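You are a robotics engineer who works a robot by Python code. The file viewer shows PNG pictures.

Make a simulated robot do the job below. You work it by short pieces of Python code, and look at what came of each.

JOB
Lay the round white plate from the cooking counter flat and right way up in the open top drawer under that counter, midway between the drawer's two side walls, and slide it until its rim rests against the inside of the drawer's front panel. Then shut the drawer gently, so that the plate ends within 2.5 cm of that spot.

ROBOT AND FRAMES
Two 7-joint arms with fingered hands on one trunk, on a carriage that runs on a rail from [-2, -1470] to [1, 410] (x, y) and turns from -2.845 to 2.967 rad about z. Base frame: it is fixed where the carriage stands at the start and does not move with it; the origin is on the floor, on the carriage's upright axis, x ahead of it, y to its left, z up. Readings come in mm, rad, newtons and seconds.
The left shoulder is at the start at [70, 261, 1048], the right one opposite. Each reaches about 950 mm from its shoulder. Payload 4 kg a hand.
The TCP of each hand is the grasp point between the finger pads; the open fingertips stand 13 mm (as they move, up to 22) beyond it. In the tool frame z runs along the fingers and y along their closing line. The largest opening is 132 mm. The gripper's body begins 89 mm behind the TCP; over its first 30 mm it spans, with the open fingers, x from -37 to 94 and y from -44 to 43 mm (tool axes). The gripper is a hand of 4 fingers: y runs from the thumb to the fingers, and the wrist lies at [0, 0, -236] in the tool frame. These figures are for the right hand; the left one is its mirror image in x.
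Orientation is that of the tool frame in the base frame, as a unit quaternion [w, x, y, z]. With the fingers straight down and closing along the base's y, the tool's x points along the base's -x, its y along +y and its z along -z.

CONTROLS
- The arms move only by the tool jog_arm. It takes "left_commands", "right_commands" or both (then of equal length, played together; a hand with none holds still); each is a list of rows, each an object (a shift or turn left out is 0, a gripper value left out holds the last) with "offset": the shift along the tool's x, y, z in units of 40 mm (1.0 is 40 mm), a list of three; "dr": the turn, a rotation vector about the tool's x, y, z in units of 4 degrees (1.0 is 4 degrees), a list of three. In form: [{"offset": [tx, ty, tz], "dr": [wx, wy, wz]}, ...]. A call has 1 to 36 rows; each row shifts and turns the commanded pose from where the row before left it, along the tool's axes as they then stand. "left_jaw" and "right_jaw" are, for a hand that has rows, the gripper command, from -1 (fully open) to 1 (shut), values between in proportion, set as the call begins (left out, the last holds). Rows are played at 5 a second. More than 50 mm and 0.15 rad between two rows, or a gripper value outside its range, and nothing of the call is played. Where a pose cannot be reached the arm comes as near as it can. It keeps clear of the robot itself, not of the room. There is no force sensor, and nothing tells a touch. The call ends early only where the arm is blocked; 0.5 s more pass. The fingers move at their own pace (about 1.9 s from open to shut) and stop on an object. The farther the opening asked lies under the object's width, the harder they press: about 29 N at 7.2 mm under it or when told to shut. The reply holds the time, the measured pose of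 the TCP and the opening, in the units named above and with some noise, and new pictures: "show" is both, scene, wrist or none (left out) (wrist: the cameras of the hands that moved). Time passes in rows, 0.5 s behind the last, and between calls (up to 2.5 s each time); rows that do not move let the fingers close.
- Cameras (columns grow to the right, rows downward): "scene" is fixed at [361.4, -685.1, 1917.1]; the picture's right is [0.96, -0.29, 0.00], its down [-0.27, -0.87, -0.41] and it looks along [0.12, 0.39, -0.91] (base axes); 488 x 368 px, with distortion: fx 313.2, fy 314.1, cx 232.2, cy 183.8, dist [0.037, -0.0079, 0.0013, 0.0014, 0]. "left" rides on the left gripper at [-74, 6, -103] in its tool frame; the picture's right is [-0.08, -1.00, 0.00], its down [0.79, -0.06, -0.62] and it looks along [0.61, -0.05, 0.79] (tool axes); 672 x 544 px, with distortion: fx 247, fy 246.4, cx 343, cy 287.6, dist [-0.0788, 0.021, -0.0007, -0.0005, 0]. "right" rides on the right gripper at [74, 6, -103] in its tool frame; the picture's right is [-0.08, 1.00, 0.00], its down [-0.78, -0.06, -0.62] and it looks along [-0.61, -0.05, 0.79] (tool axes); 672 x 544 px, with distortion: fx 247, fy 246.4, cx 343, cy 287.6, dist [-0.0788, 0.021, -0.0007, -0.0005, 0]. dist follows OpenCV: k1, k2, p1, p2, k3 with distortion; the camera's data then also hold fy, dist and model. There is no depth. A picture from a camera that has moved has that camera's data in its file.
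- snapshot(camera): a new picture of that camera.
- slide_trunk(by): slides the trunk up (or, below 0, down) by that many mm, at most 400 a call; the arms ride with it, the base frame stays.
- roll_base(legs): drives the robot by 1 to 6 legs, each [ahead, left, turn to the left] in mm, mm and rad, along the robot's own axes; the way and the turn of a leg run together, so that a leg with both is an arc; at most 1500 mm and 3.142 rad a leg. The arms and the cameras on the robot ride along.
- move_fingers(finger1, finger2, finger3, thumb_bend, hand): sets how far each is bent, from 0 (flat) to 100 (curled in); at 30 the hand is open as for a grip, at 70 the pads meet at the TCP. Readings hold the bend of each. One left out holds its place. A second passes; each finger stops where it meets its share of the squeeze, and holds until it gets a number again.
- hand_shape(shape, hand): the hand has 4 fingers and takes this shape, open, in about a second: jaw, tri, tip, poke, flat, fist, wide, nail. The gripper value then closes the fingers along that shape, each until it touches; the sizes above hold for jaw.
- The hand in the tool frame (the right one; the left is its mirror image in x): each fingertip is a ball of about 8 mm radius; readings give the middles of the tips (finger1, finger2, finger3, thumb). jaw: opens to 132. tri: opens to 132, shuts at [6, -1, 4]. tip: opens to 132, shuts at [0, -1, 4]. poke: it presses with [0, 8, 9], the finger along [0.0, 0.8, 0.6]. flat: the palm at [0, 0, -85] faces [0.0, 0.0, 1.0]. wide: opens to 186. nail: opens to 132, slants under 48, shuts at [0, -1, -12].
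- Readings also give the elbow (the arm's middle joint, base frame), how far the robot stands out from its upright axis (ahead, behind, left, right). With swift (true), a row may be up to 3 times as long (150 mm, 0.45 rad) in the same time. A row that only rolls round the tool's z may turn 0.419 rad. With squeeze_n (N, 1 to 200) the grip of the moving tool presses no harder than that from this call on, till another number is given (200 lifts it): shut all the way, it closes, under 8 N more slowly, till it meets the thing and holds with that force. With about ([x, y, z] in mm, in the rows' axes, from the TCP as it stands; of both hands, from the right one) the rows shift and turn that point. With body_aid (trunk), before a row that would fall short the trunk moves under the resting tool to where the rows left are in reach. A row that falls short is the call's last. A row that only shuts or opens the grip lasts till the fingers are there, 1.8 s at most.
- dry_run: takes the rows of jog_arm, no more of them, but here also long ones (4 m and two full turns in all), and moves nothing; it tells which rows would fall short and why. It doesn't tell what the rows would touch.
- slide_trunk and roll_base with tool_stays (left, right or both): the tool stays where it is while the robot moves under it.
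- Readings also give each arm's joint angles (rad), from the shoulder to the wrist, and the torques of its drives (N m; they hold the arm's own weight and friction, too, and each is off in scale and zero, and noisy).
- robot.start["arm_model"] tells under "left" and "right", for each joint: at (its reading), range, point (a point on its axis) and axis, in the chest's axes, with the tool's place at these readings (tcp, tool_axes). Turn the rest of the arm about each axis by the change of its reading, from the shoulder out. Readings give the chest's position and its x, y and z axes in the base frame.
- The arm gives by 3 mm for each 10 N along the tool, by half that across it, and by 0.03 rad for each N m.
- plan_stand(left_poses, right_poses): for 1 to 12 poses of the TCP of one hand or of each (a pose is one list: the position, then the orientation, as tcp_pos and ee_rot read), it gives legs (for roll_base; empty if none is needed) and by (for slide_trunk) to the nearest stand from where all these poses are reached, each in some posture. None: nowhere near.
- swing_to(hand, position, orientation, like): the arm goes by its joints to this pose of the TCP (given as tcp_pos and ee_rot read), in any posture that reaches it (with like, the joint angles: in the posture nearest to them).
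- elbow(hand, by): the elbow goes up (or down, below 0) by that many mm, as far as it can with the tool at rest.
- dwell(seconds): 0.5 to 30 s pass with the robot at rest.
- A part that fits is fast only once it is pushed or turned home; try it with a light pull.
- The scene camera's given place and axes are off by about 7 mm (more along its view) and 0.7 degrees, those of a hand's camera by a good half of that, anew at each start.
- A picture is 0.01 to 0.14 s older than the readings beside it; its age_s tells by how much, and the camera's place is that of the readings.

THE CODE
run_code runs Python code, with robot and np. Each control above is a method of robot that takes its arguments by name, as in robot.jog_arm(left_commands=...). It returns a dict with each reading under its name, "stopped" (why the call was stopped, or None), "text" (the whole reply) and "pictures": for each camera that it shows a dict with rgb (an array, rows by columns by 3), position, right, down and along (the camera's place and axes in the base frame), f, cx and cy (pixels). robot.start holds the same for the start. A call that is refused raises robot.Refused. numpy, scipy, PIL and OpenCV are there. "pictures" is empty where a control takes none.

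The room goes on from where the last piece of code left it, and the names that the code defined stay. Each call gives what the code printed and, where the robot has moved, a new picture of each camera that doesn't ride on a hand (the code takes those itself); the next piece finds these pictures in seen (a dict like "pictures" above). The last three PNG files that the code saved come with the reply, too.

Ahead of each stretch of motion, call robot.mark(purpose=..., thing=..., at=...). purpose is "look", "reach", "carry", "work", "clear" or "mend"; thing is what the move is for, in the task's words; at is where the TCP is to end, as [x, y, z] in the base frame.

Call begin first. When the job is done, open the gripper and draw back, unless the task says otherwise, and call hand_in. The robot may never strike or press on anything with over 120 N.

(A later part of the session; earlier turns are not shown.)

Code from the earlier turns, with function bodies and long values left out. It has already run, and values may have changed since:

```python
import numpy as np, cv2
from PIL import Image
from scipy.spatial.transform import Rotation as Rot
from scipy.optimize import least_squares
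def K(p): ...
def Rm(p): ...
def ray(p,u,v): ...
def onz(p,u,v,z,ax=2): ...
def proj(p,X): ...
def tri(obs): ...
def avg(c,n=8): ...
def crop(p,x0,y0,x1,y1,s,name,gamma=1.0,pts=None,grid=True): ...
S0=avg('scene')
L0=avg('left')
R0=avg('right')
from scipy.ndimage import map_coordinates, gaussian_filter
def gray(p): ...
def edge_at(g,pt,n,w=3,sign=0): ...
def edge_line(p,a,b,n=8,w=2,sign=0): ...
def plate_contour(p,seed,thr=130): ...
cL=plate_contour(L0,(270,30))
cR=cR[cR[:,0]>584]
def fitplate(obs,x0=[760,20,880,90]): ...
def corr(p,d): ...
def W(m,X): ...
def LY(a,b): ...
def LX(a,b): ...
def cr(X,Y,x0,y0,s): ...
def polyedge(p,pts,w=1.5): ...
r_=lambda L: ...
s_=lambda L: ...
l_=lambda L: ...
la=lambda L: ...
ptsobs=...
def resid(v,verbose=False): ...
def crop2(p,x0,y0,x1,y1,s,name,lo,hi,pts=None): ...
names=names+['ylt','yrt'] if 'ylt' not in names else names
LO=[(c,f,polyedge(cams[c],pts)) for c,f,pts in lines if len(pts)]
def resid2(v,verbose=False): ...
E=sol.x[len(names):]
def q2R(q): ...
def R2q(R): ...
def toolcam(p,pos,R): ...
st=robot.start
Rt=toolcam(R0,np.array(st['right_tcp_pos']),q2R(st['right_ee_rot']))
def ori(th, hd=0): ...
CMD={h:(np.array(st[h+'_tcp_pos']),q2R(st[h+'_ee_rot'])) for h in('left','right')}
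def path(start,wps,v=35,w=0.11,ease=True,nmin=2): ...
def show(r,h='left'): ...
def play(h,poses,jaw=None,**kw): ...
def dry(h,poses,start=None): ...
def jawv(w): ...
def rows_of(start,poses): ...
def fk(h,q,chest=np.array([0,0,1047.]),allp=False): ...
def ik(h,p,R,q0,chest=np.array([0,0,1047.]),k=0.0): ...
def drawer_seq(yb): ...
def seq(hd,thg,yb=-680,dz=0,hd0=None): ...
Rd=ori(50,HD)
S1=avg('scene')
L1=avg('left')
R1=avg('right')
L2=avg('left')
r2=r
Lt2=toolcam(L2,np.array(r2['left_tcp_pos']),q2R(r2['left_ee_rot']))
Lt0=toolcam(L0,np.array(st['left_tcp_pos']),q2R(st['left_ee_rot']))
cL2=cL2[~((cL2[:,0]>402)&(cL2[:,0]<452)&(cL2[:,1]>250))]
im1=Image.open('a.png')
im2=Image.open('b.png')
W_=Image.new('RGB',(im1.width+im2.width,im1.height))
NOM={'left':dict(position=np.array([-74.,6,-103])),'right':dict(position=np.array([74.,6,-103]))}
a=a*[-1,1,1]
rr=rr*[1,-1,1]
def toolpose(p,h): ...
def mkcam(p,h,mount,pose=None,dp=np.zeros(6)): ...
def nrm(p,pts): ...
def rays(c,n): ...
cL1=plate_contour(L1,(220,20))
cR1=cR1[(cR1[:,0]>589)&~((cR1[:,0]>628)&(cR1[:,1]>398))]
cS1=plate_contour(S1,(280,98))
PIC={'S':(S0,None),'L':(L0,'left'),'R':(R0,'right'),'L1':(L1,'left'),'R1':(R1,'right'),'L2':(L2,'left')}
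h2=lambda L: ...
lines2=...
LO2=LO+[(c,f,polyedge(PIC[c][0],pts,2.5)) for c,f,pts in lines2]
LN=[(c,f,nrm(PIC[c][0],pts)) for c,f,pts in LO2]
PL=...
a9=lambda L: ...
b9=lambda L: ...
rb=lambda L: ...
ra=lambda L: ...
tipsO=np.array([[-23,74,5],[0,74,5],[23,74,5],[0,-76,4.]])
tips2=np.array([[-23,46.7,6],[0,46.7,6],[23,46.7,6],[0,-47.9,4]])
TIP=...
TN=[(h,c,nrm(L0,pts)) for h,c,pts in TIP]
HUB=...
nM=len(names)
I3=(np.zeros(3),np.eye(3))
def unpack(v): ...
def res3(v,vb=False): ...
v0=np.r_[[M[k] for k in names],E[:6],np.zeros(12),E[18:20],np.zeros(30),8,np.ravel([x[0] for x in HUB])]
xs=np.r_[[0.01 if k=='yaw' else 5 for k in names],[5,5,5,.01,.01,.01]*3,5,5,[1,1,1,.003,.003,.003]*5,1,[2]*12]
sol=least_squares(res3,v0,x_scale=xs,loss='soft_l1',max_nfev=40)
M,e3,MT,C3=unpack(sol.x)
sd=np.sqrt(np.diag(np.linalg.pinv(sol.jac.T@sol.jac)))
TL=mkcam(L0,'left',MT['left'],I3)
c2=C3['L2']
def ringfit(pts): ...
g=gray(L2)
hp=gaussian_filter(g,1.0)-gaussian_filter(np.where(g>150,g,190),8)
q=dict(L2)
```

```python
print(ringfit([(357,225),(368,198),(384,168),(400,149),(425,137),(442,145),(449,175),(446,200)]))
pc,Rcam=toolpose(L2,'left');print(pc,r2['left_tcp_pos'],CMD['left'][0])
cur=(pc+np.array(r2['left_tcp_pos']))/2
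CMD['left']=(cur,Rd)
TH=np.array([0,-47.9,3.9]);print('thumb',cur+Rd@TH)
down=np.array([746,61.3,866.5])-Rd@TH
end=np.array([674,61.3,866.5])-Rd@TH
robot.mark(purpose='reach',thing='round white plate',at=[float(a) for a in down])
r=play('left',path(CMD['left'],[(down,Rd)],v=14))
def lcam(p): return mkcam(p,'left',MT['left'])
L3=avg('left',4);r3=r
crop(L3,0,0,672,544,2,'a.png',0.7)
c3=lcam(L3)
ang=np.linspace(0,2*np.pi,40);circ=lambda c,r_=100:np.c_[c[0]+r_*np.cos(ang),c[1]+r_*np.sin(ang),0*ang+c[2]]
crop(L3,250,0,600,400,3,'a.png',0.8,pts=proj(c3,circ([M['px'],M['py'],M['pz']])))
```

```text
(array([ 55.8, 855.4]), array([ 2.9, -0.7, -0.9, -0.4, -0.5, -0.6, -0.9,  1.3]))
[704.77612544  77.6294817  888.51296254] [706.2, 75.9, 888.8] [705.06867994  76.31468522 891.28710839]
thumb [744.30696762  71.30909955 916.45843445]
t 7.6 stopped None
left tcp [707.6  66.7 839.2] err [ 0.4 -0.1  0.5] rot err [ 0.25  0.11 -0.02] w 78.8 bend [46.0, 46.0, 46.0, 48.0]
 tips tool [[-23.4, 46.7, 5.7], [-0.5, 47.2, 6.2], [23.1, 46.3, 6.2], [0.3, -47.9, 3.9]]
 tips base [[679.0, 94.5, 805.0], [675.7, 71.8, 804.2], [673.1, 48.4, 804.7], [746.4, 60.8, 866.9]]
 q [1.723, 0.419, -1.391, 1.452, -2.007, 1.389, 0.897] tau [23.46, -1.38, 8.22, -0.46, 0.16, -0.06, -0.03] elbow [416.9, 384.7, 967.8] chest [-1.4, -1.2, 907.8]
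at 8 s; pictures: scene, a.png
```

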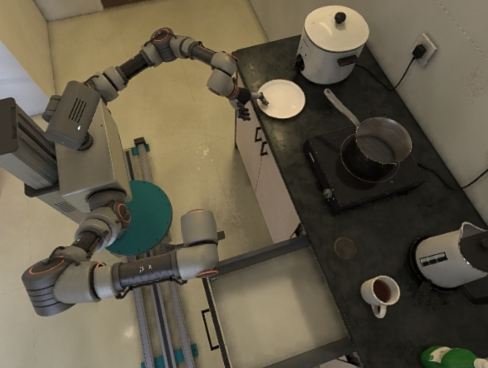

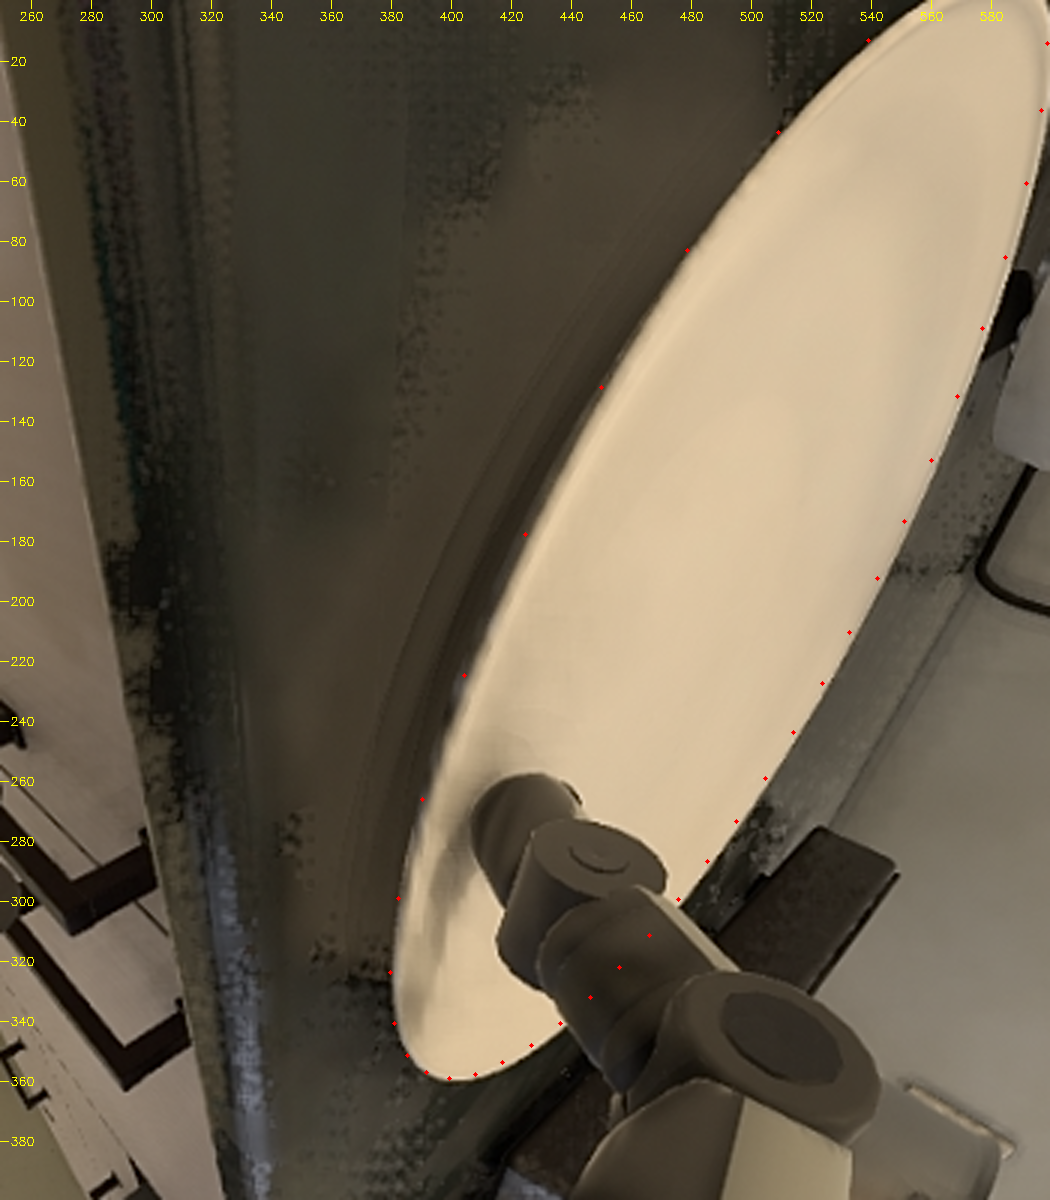

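```python
robot.mark(purpose='work',thing='round white plate',at=[float(a) for a in end])
r=play('left',path(CMD['left'],[(end,Rd)],v=10))
L4=avg('left',4);S4=avg('scene',4);r4=r;c4=lcam(L4)
def fit_circle(c,pts,z,x0,r_=100):
    X=np.array([onz(c,u,v,z) for u,v in pts]); s=least_squares(lambda x:np.hypot(X[:,0]-x[0],X[:,1]-x[1])-r_,x0,loss='cauchy',f_scale=1.5); return s.x.round(1),np.median(np.abs(s.fun)).round(2)
Sc=C3['S']
crop(L4,0,0,672,544,2,'a.png',0.8,pts=proj(c4,circ([751,M['py'],M['pz']])))
crop(S4,190,20,340,150,7,'b.png',0.7,pts=proj(Sc,circ([751,M['py'],M['pz']])))
```

```text
t 10.1 stopped None
left tcp [634.7  66.4 838.7] err [-0.5 -0.4  0. ] rot err [ 0.25  0.11 -0.02] w 78.4 bend [46.0, 46.0, 46.0, 47.0]
 tips tool [[-23.4, 46.7, 5.7], [-0.5, 47.2, 6.2], [23.1, 46.3, 6.2], [0.0, -47.2, 4.1]]
 tips base [[606.1, 94.2, 804.5], [602.8, 71.5, 803.7], [600.2, 48.1, 804.2], [673.2, 60.9, 865.8]]
 q [1.742, 0.485, -1.381, 1.716, -2.0, 1.491, 1.075] tau [21.87, -1.88, 8.29, -1.17, 0.1, 0.03, -0.1] elbow [408.7, 406.5, 972.8] chest [-1.5, -1.2, 907.8]
at 10 s; pictures: scene, a.png, b.png
```

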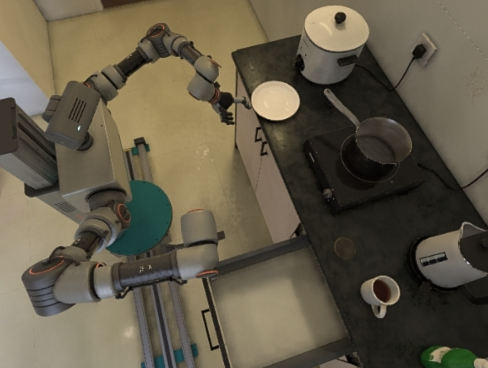

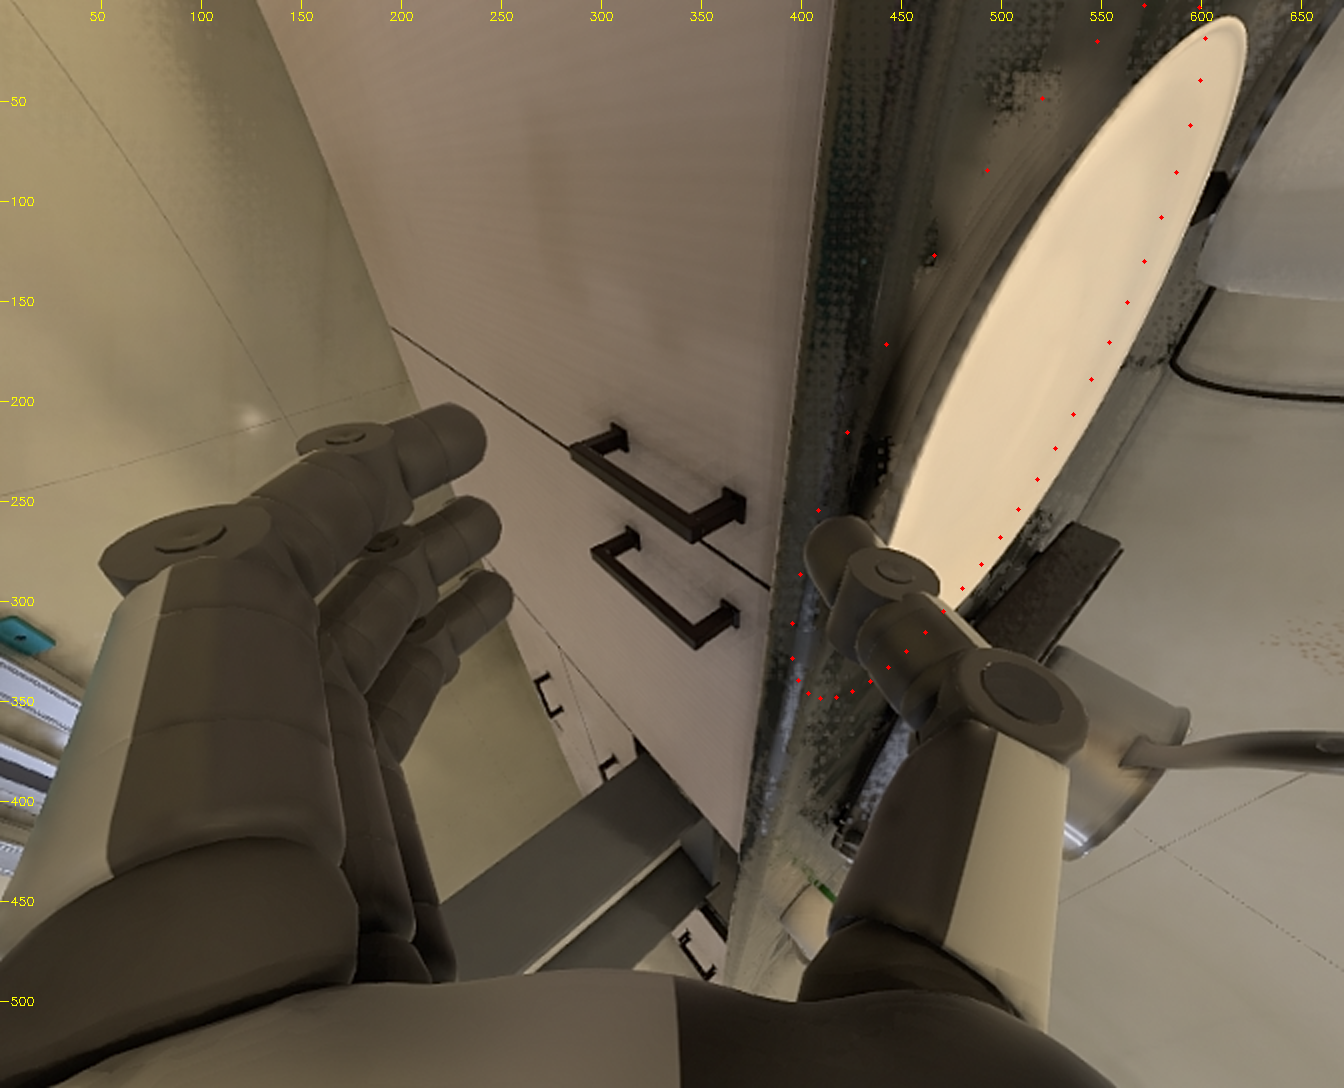

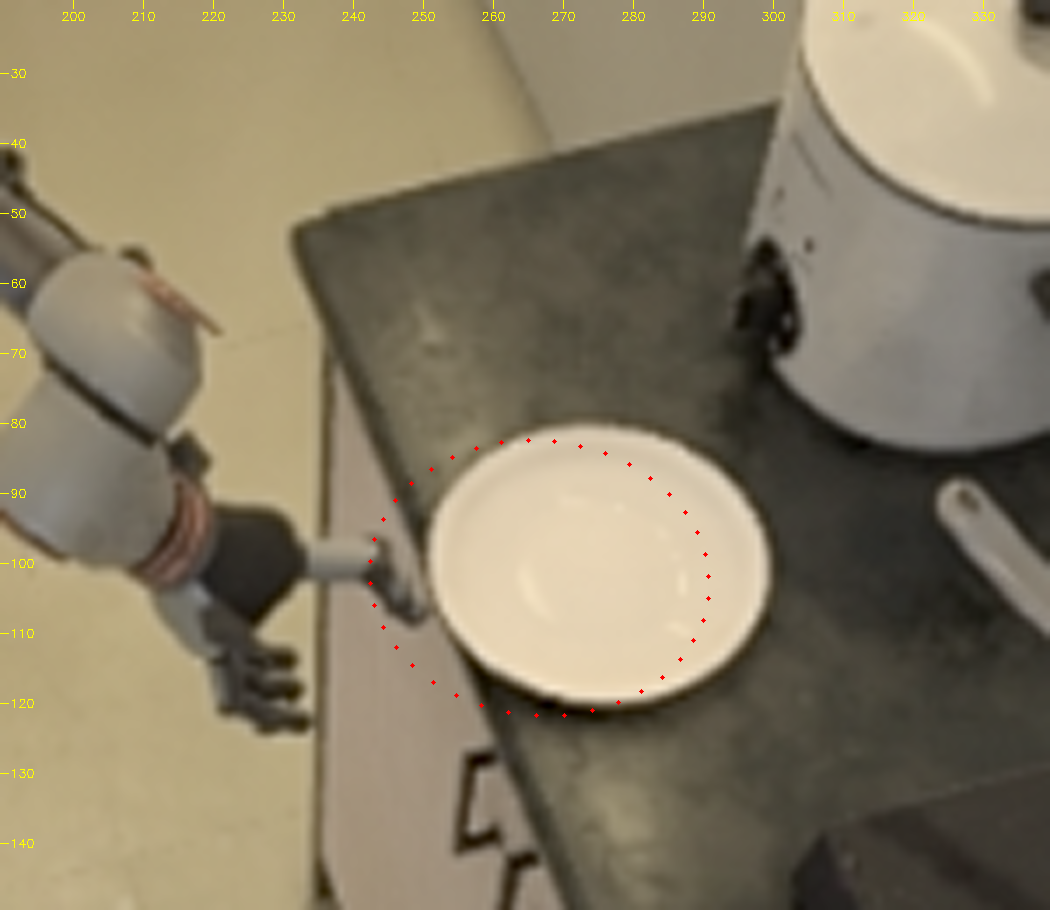

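```python
cS4=plate_contour(S4,(276,100),150);cL4=plate_contour(L4,(540,150),150);cL4=cL4[cL4[:,1]<255]
print(fit_circle(Sc,cS4,M['pz'],[788,61]),fit_circle(Sc,cS1,M['pz'],[812,61]),fit_circle(c4,cL4,M['pz'],[788,61]))
print(r4['text'])
R4=avg('right',4)
crop(L4,380,0,672,400,3,'a.png',0.5,pts=proj(c4,np.r_[circ([788,61,M['pz']]),[[696.6,y,850] for y in range(-200,200,20)]]))
crop(R4,560,330,672,460,8,'b.png',0.7)
crop2(L3,370,150,520,370,5,'c.png',20,230)
```

```text
(array([787.9,  60.4]), np.float64(0.44)) (array([812.3,  61.4]), np.float64(0.37)) (array([792.8,  62.1]), np.float64(1.14))
t: 10.1
left_tcp_pos: [634.7, 66.4, 838.7]
left_ee_rot: [0.225, -0.616, 0.71, -0.256]
left_grip_width: 78.4
left_shape: jaw
left_bend: [46.0, 46.0, 46.0, 47.0]
left_fingertips: [[-23.4, 46.7, 5.7], [-0.5, 47.2, 6.2], [23.1, 46.3, 6.2], [0.0, -47.2, 4.1]]
left_joint angles: [1.742, 0.485, -1.381, 1.716, -2.0, 1.491, 1.075]
left_joint torques: [21.87, -1.88, 8.29, -1.17, 0.1, 0.03, -0.1]
left_elbow: [408.7, 406.5, 972.8]
right_tcp_pos: [349.2, -483.1, 1002.4]
right_ee_rot: [0.0, 0.0, 1.0, -0.001]
right_grip_width: 132.0
right_shape: jaw
right_bend: [30.0, 30.0, 30.0, 30.0]
right_fingertips: [[22.4, 73.7, 5.3], [-0.2, 74.6, 4.8], [-23.1, 73.9, 5.0], [0.4, -75.3, 3.8]]
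right_joint angles: [0.288, 2.489, -0.225, 1.689, -0.684, 1.625, 1.466]
right_joint torques: [2.1, 11.07, 8.38, -4.51, 0.51, -0.04, 0.23]
right_elbow: [18.5, -493.6, 1196.0]
left joints allow a turn about the tool's z of: [4.189, -2.269]
trunk travel left (down, up): [-385.0, 555.0]
robot x, y, heading: [-4.2, 2.5, 0.0]
stands out: [687.0, 219.0, 620.0, 1680.0]
chest position: [-1.5, -1.2, 907.8]
chest axes: [[1.0, 0.0, 0.0002], [0.0, 1.0, 0.0001], [-0.0002, -0.0001, 1.0]]
at 10 s; pictures: a.png, b.png, c.png
```

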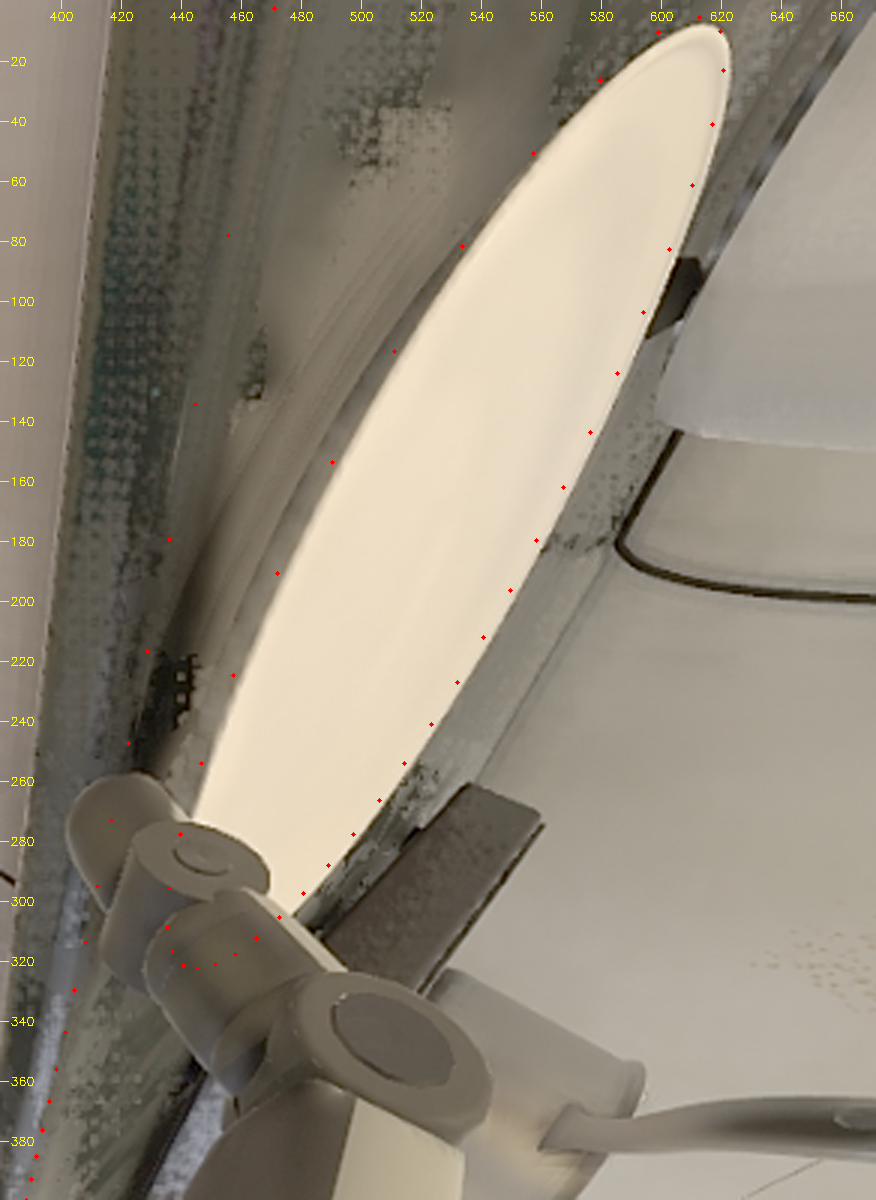

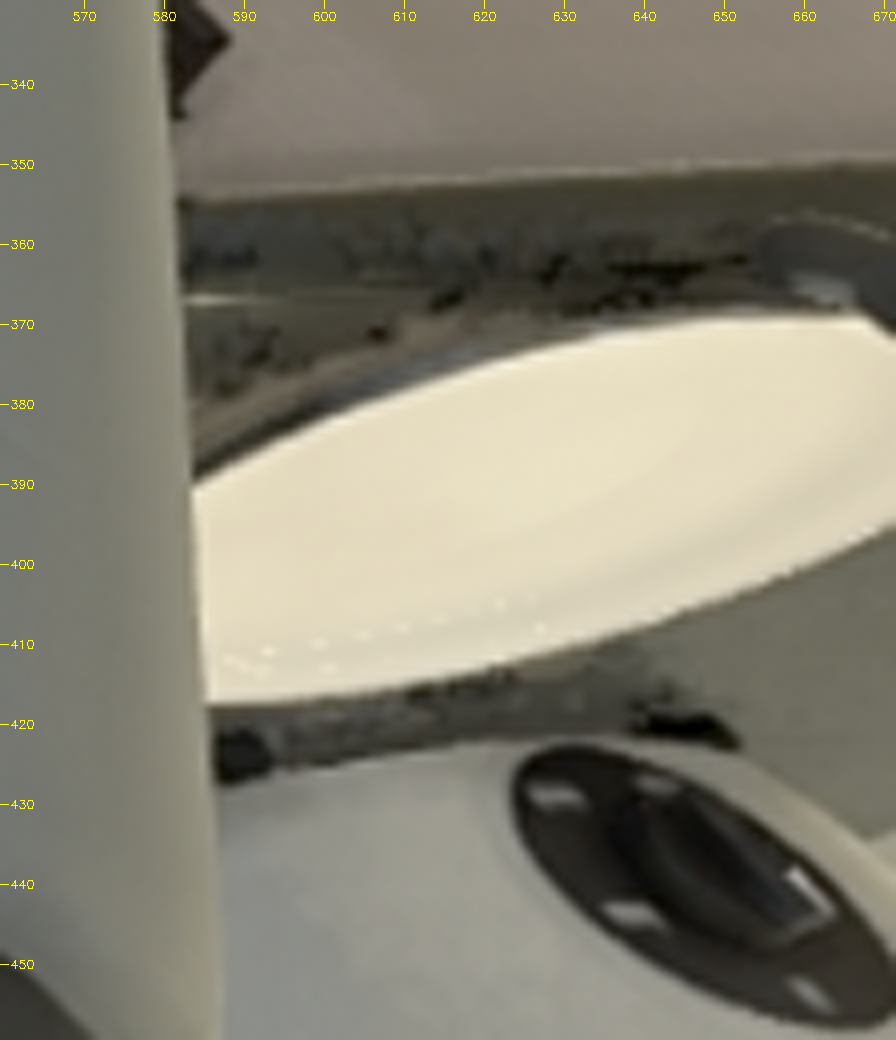

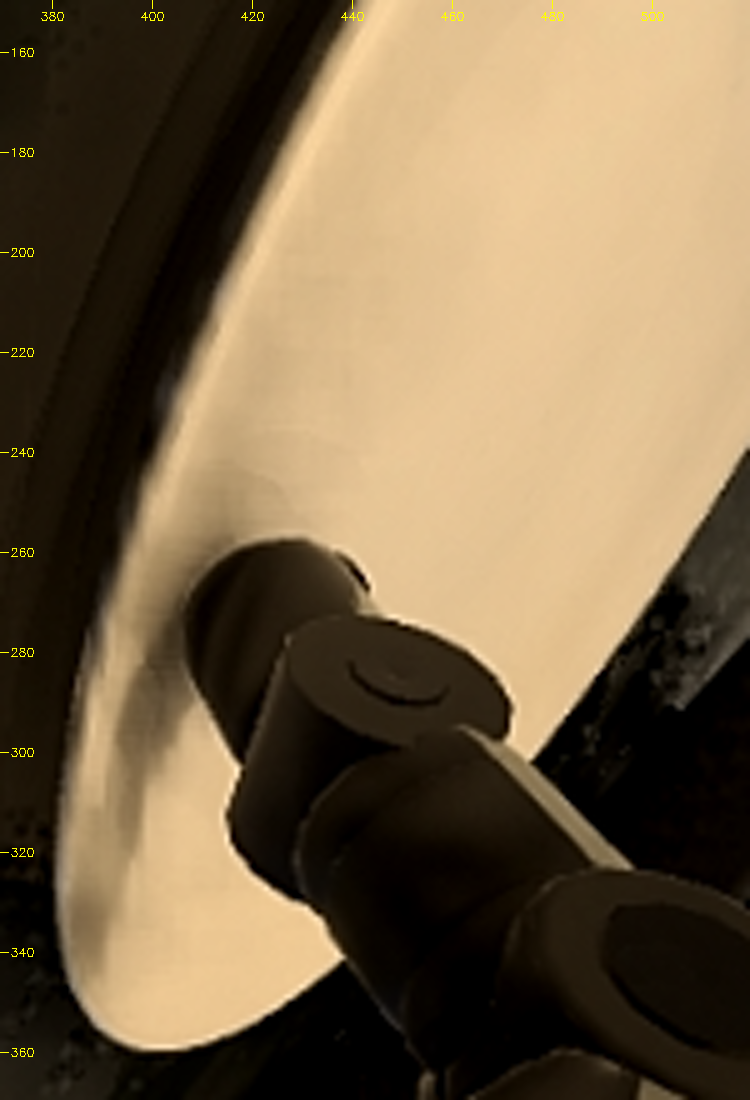

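```python
TH=np.array([0,-47.4,4.0])
def thumb(X): return (np.array(X,float)-Rd@TH,Rd)
tgt=thumb([746,60.8,861])
robot.mark(purpose='mend',thing='round white plate',at=[float(a) for a in tgt[0]])
ps=path(CMD['left'],[thumb([676,61,884]),thumb([705,61,892]),thumb([738,61,880]),thumb([746,60.8,868])],v=20)+[thumb([746,60.8,864]),tgt]
print([ (p+R@TH).round().tolist() for p,R in ps])
r=play('left',ps)
L5=avg('left',4);r5=r;c5=lcam(L5)
crop(L5,300,0,672,400,3,'a.png',0.8,pts=proj(c5,circ([788,60.5,870])))
```

```text
[[674.0, 61.0, 874.0], [677.0, 61.0, 885.0], [695.0, 61.0, 891.0], [715.0, 61.0, 891.0], [733.0, 61.0, 883.0], [743.0, 61.0, 874.0], [746.0, 61.0, 868.0], [746.0, 61.0, 864.0], [746.0, 61.0, 861.0]]
t 12.3 stopped None
left tcp [707.7  67.2 836.6] err [0.2 1.  3. ] rot err [ 0.21 -0.07  0.05] w 79.1 bend [46.0, 46.0, 46.0, 46.0]
 tips tool [[-23.4, 46.7, 5.7], [-0.5, 47.2, 6.2], [23.1, 46.3, 6.2], [-0.2, -49.7, 3.2]]
 tips base [[679.2, 94.9, 802.3], [675.9, 72.3, 801.5], [673.4, 48.8, 802.0], [747.4, 61.7, 866.1]]
 q [1.707, 0.419, -1.381, 1.459, -2.021, 1.393, 0.901] tau [22.34, -1.51, 7.62, -0.11, 0.16, -0.01, -0.01] elbow [419.6, 383.2, 959.0] chest [-1.6, -1.2, 907.8]
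at 12 s; pictures: scene, a.png
```

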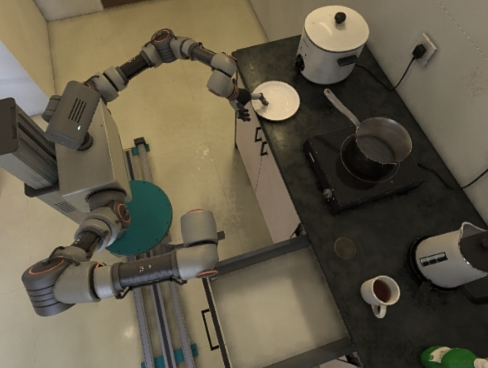

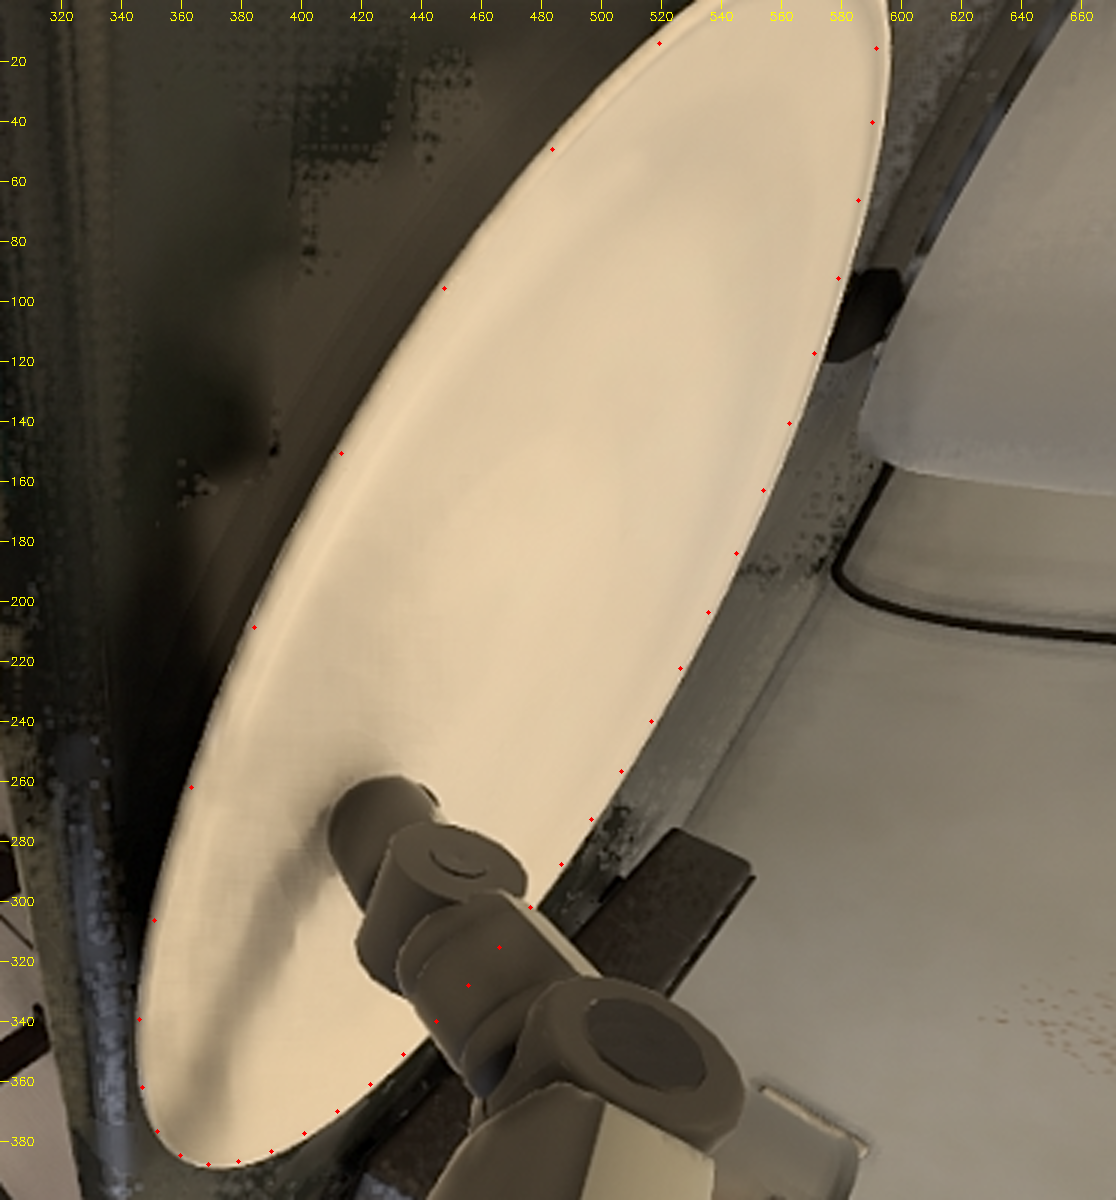

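```python
fin=thumb([706,60.8,861])
robot.mark(purpose='work',thing='round white plate',at=[float(a) for a in fin[0]])
r=play('left',[thumb([746-d,60.8,861]) for d in(4,10,16,20)])
L6=avg('left',4);S6=avg('scene',4);r6=r;c6=lcam(L6)
cS6=plate_contour(S6,(280,100),150);x6=fit_circle(Sc,cS6,M['pz'],[775,61]);print(x6)
crop(L6,300,0,672,400,3,'a.png',0.8,pts=proj(c6,circ([x6[0][0],x6[0][1],871])))
```

```text
t 13.4 stopped None
left tcp [686.3  66.1 834.7] err [-1.2 -0.1  1.1] rot err [ 0.21 -0.07  0.05] w 79.6 bend [46.0, 46.0, 46.0, 46.0]
 tips tool [[-23.4, 46.7, 5.7], [-0.5, 47.2, 6.2], [23.1, 46.3, 6.2], [-0.1, -50.2, 4.1]]
 tips base [[657.8, 93.8, 800.4], [654.5, 71.2, 799.6], [652.0, 47.7, 800.1], [727.0, 60.4, 863.9]]
 q [1.712, 0.442, -1.379, 1.536, -2.023, 1.421, 0.951] tau [22.07, -1.88, 7.62, -0.52, 0.54, 0.22, -0.14] elbow [414.2, 391.8, 962.7] chest [-1.5, -1.2, 907.8]
(array([788. ,  60.4]), np.float64(0.55))
at 13 s; pictures: scene, a.png
```

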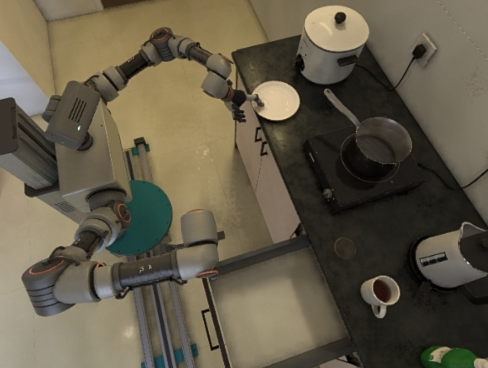

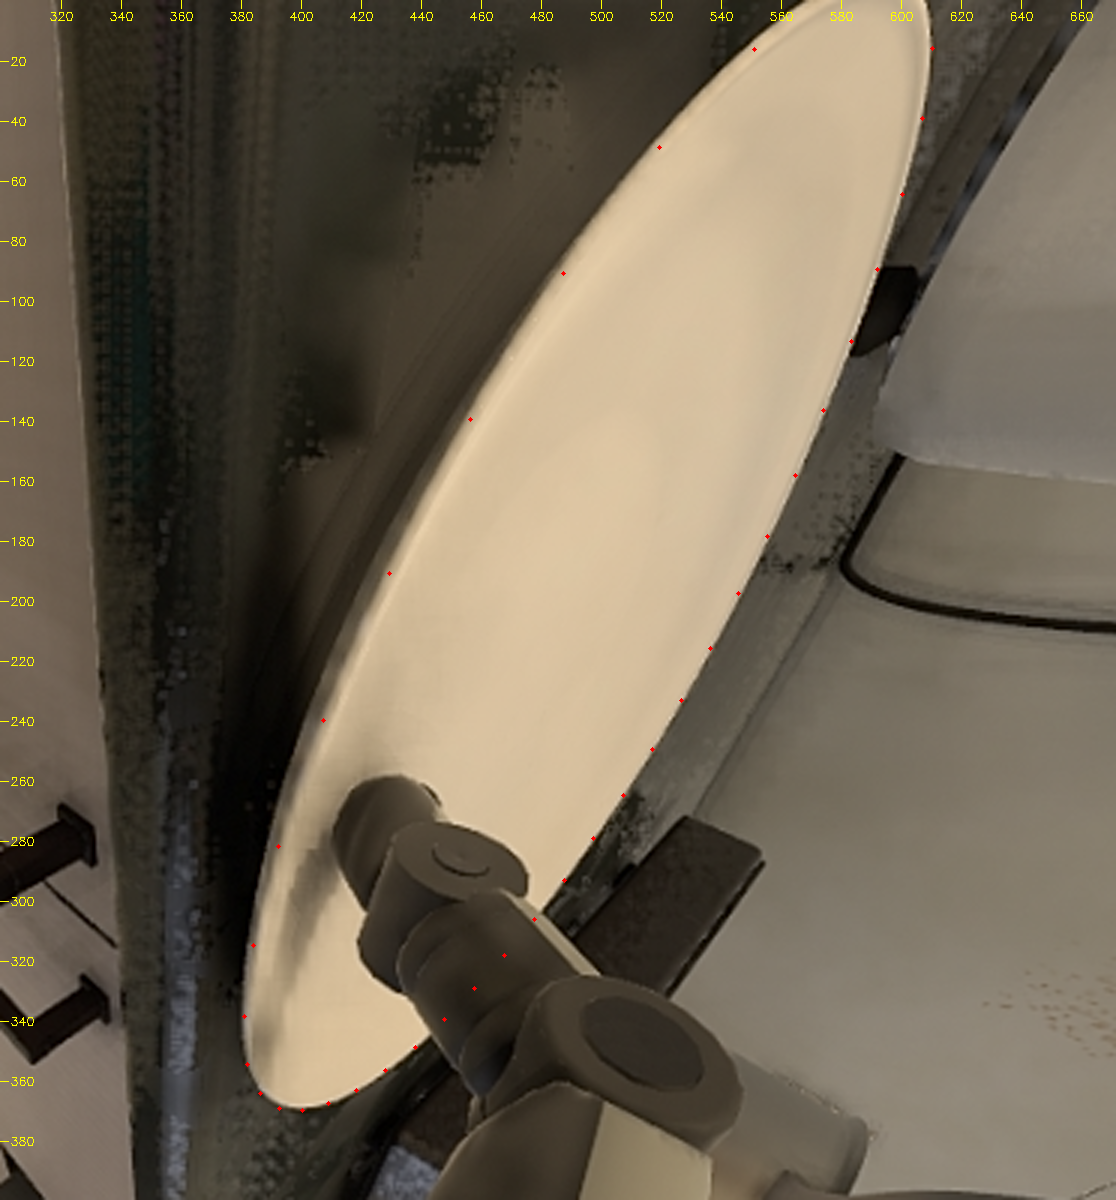

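```python
r=play('left',[thumb([726-d,60.8,861]) for d in(4,9,14,18)])
L7=avg('left',4);S7=avg('scene',4);r7=r;c7=lcam(L7)
cS7=plate_contour(S7,(280,100),150);x7=fit_circle(Sc,cS7,M['pz'],[775,61]);print(x7)
crop(L7,300,0,672,400,3,'a.png',0.8,pts=proj(c7,circ([x7[0][0],x7[0][1],871])))
crop(S7,190,20,340,150,7,'b.png',0.7,pts=proj(Sc,circ([x7[0][0],x7[0][1],M['pz']])))
```

```text
t 14.6 stopped None
left tcp [668.7  66.4 835.1] err [-0.8  0.2  1.5] rot err [ 0.21 -0.07  0.05] w 79.3 bend [46.0, 46.0, 46.0, 46.0]
 tips tool [[-23.4, 46.7, 5.7], [-0.5, 47.2, 6.2], [23.1, 46.3, 6.2], [-0.2, -50.4, 3.8]]
 tips base [[640.2, 94.1, 800.8], [636.9, 71.5, 800.0], [634.4, 48.0, 800.5], [709.3, 60.8, 864.6]]
 q [1.716, 0.459, -1.377, 1.606, -2.019, 1.447, 0.995] tau [21.14, -1.76, 7.3, -0.3, 0.87, 0.4, -0.11] elbow [410.9, 398.2, 964.7] chest [-1.3, -1.3, 907.8]
(array([774.8,  60.3]), np.float64(0.66))
at 15 s; pictures: scene, a.png, b.png
```

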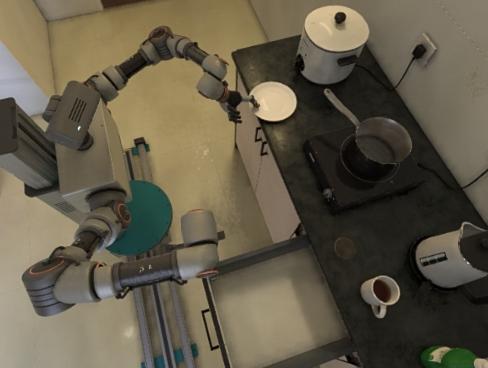

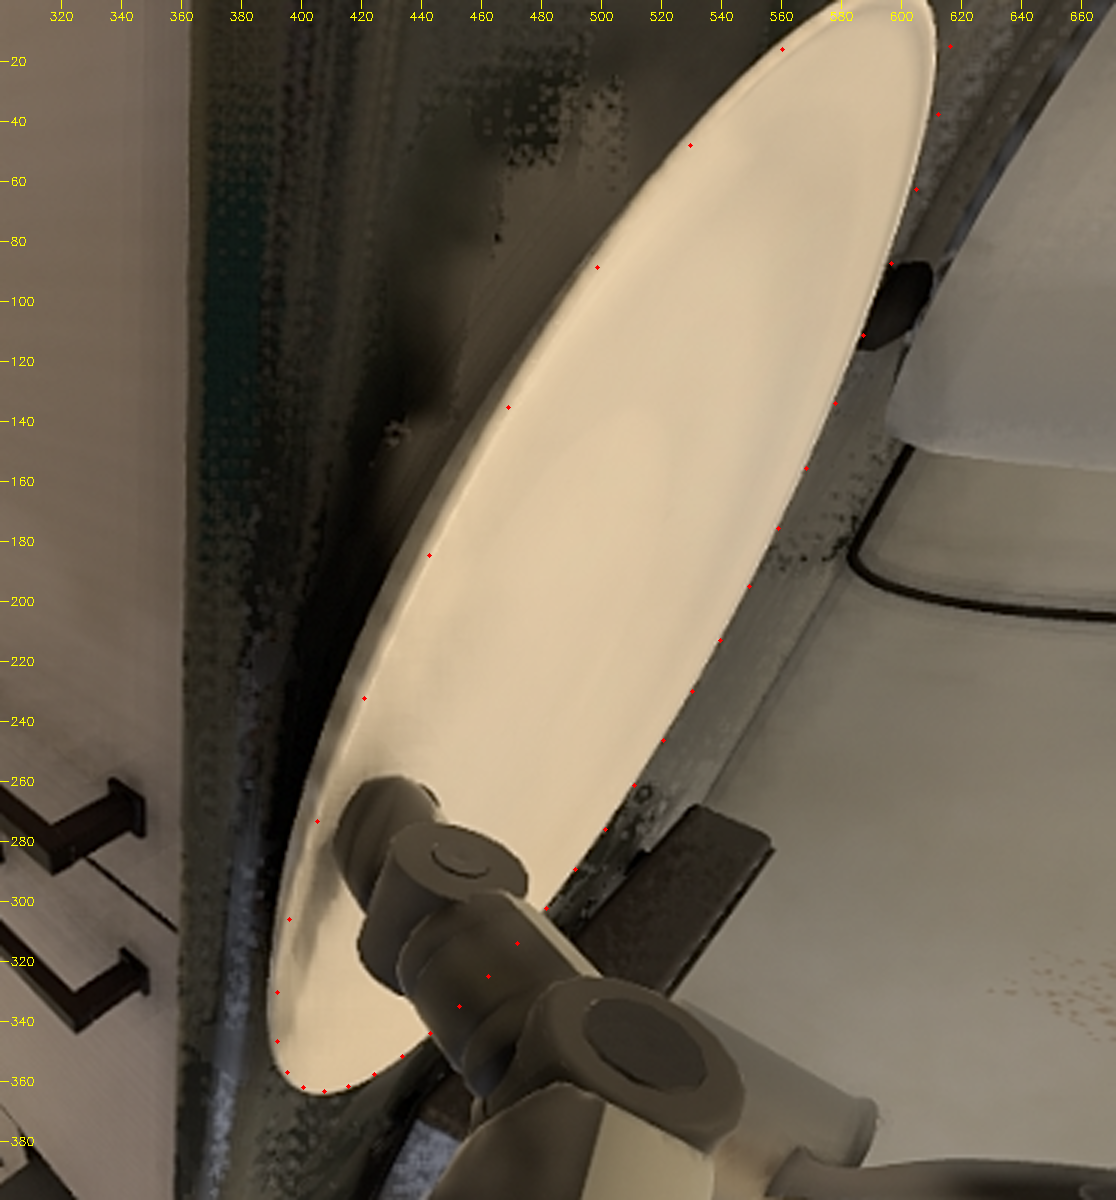

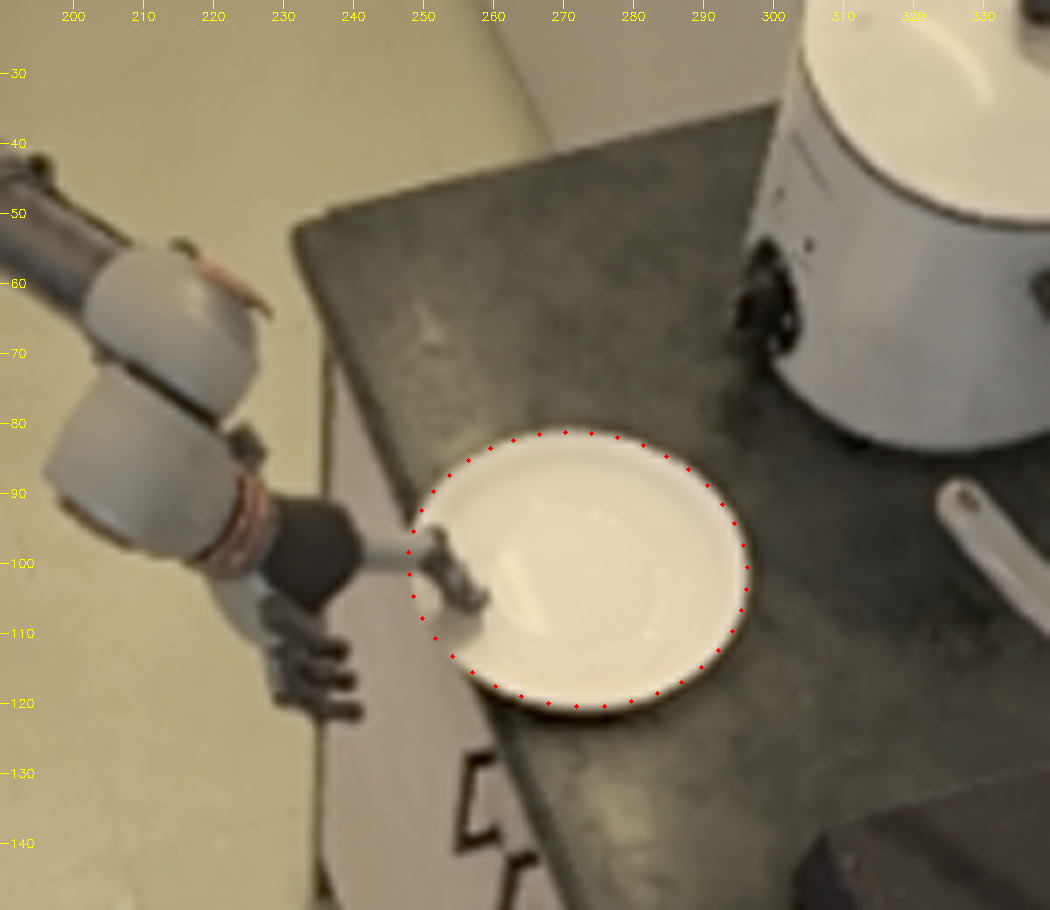

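```python
robot.mark(purpose='work',thing='round white plate',at=[float(a) for a in thumb([685,60.8,861])[0]])
r=play('left',[thumb([708-d,60.8,861]) for d in(4,9,14,19,23)])
L8=avg('left',4);S8=avg('scene',4);r8=r;c8=lcam(L8)
cS8=plate_contour(S8,(275,100),150);x8=fit_circle(Sc,cS8,M['pz'],[755,61]);print(x8)
crop(L8,300,0,672,400,3,'a.png',0.8,pts=proj(c8,circ([x8[0][0],x8[0][1],871])))
crop(S8,190,20,340,150,7,'b.png',0.7,pts=proj(Sc,circ([x8[0][0],x8[0][1],M['pz']])))
```

```text
t 15.9 stopped None
left tcp [645.7  65.7 833.7] err [-0.8 -0.5  0.1] rot err [ 0.19 -0.04  0.13] w 79.1 bend [46.0, 46.0, 46.0, 46.0]
 tips tool [[-23.4, 46.7, 5.7], [-0.5, 47.2, 6.2], [23.1, 46.3, 6.2], [-0.2, -50.4, 3.8]]
 tips base [[617.1, 93.4, 799.4], [613.9, 70.7, 798.6], [611.4, 47.2, 799.1], [686.4, 60.2, 863.2]]
 q [1.721, 0.473, -1.374, 1.681, -2.021, 1.478, 1.052] tau [19.84, -2.09, 6.53, 0.08, 1.07, 0.52, -0.09] elbow [411.9, 406.4, 965.3] chest [-1.5, -1.2, 907.8]
(array([753.3,  60.6]), np.float64(0.54))
at 16 s; pictures: scene, a.png, b.png
```

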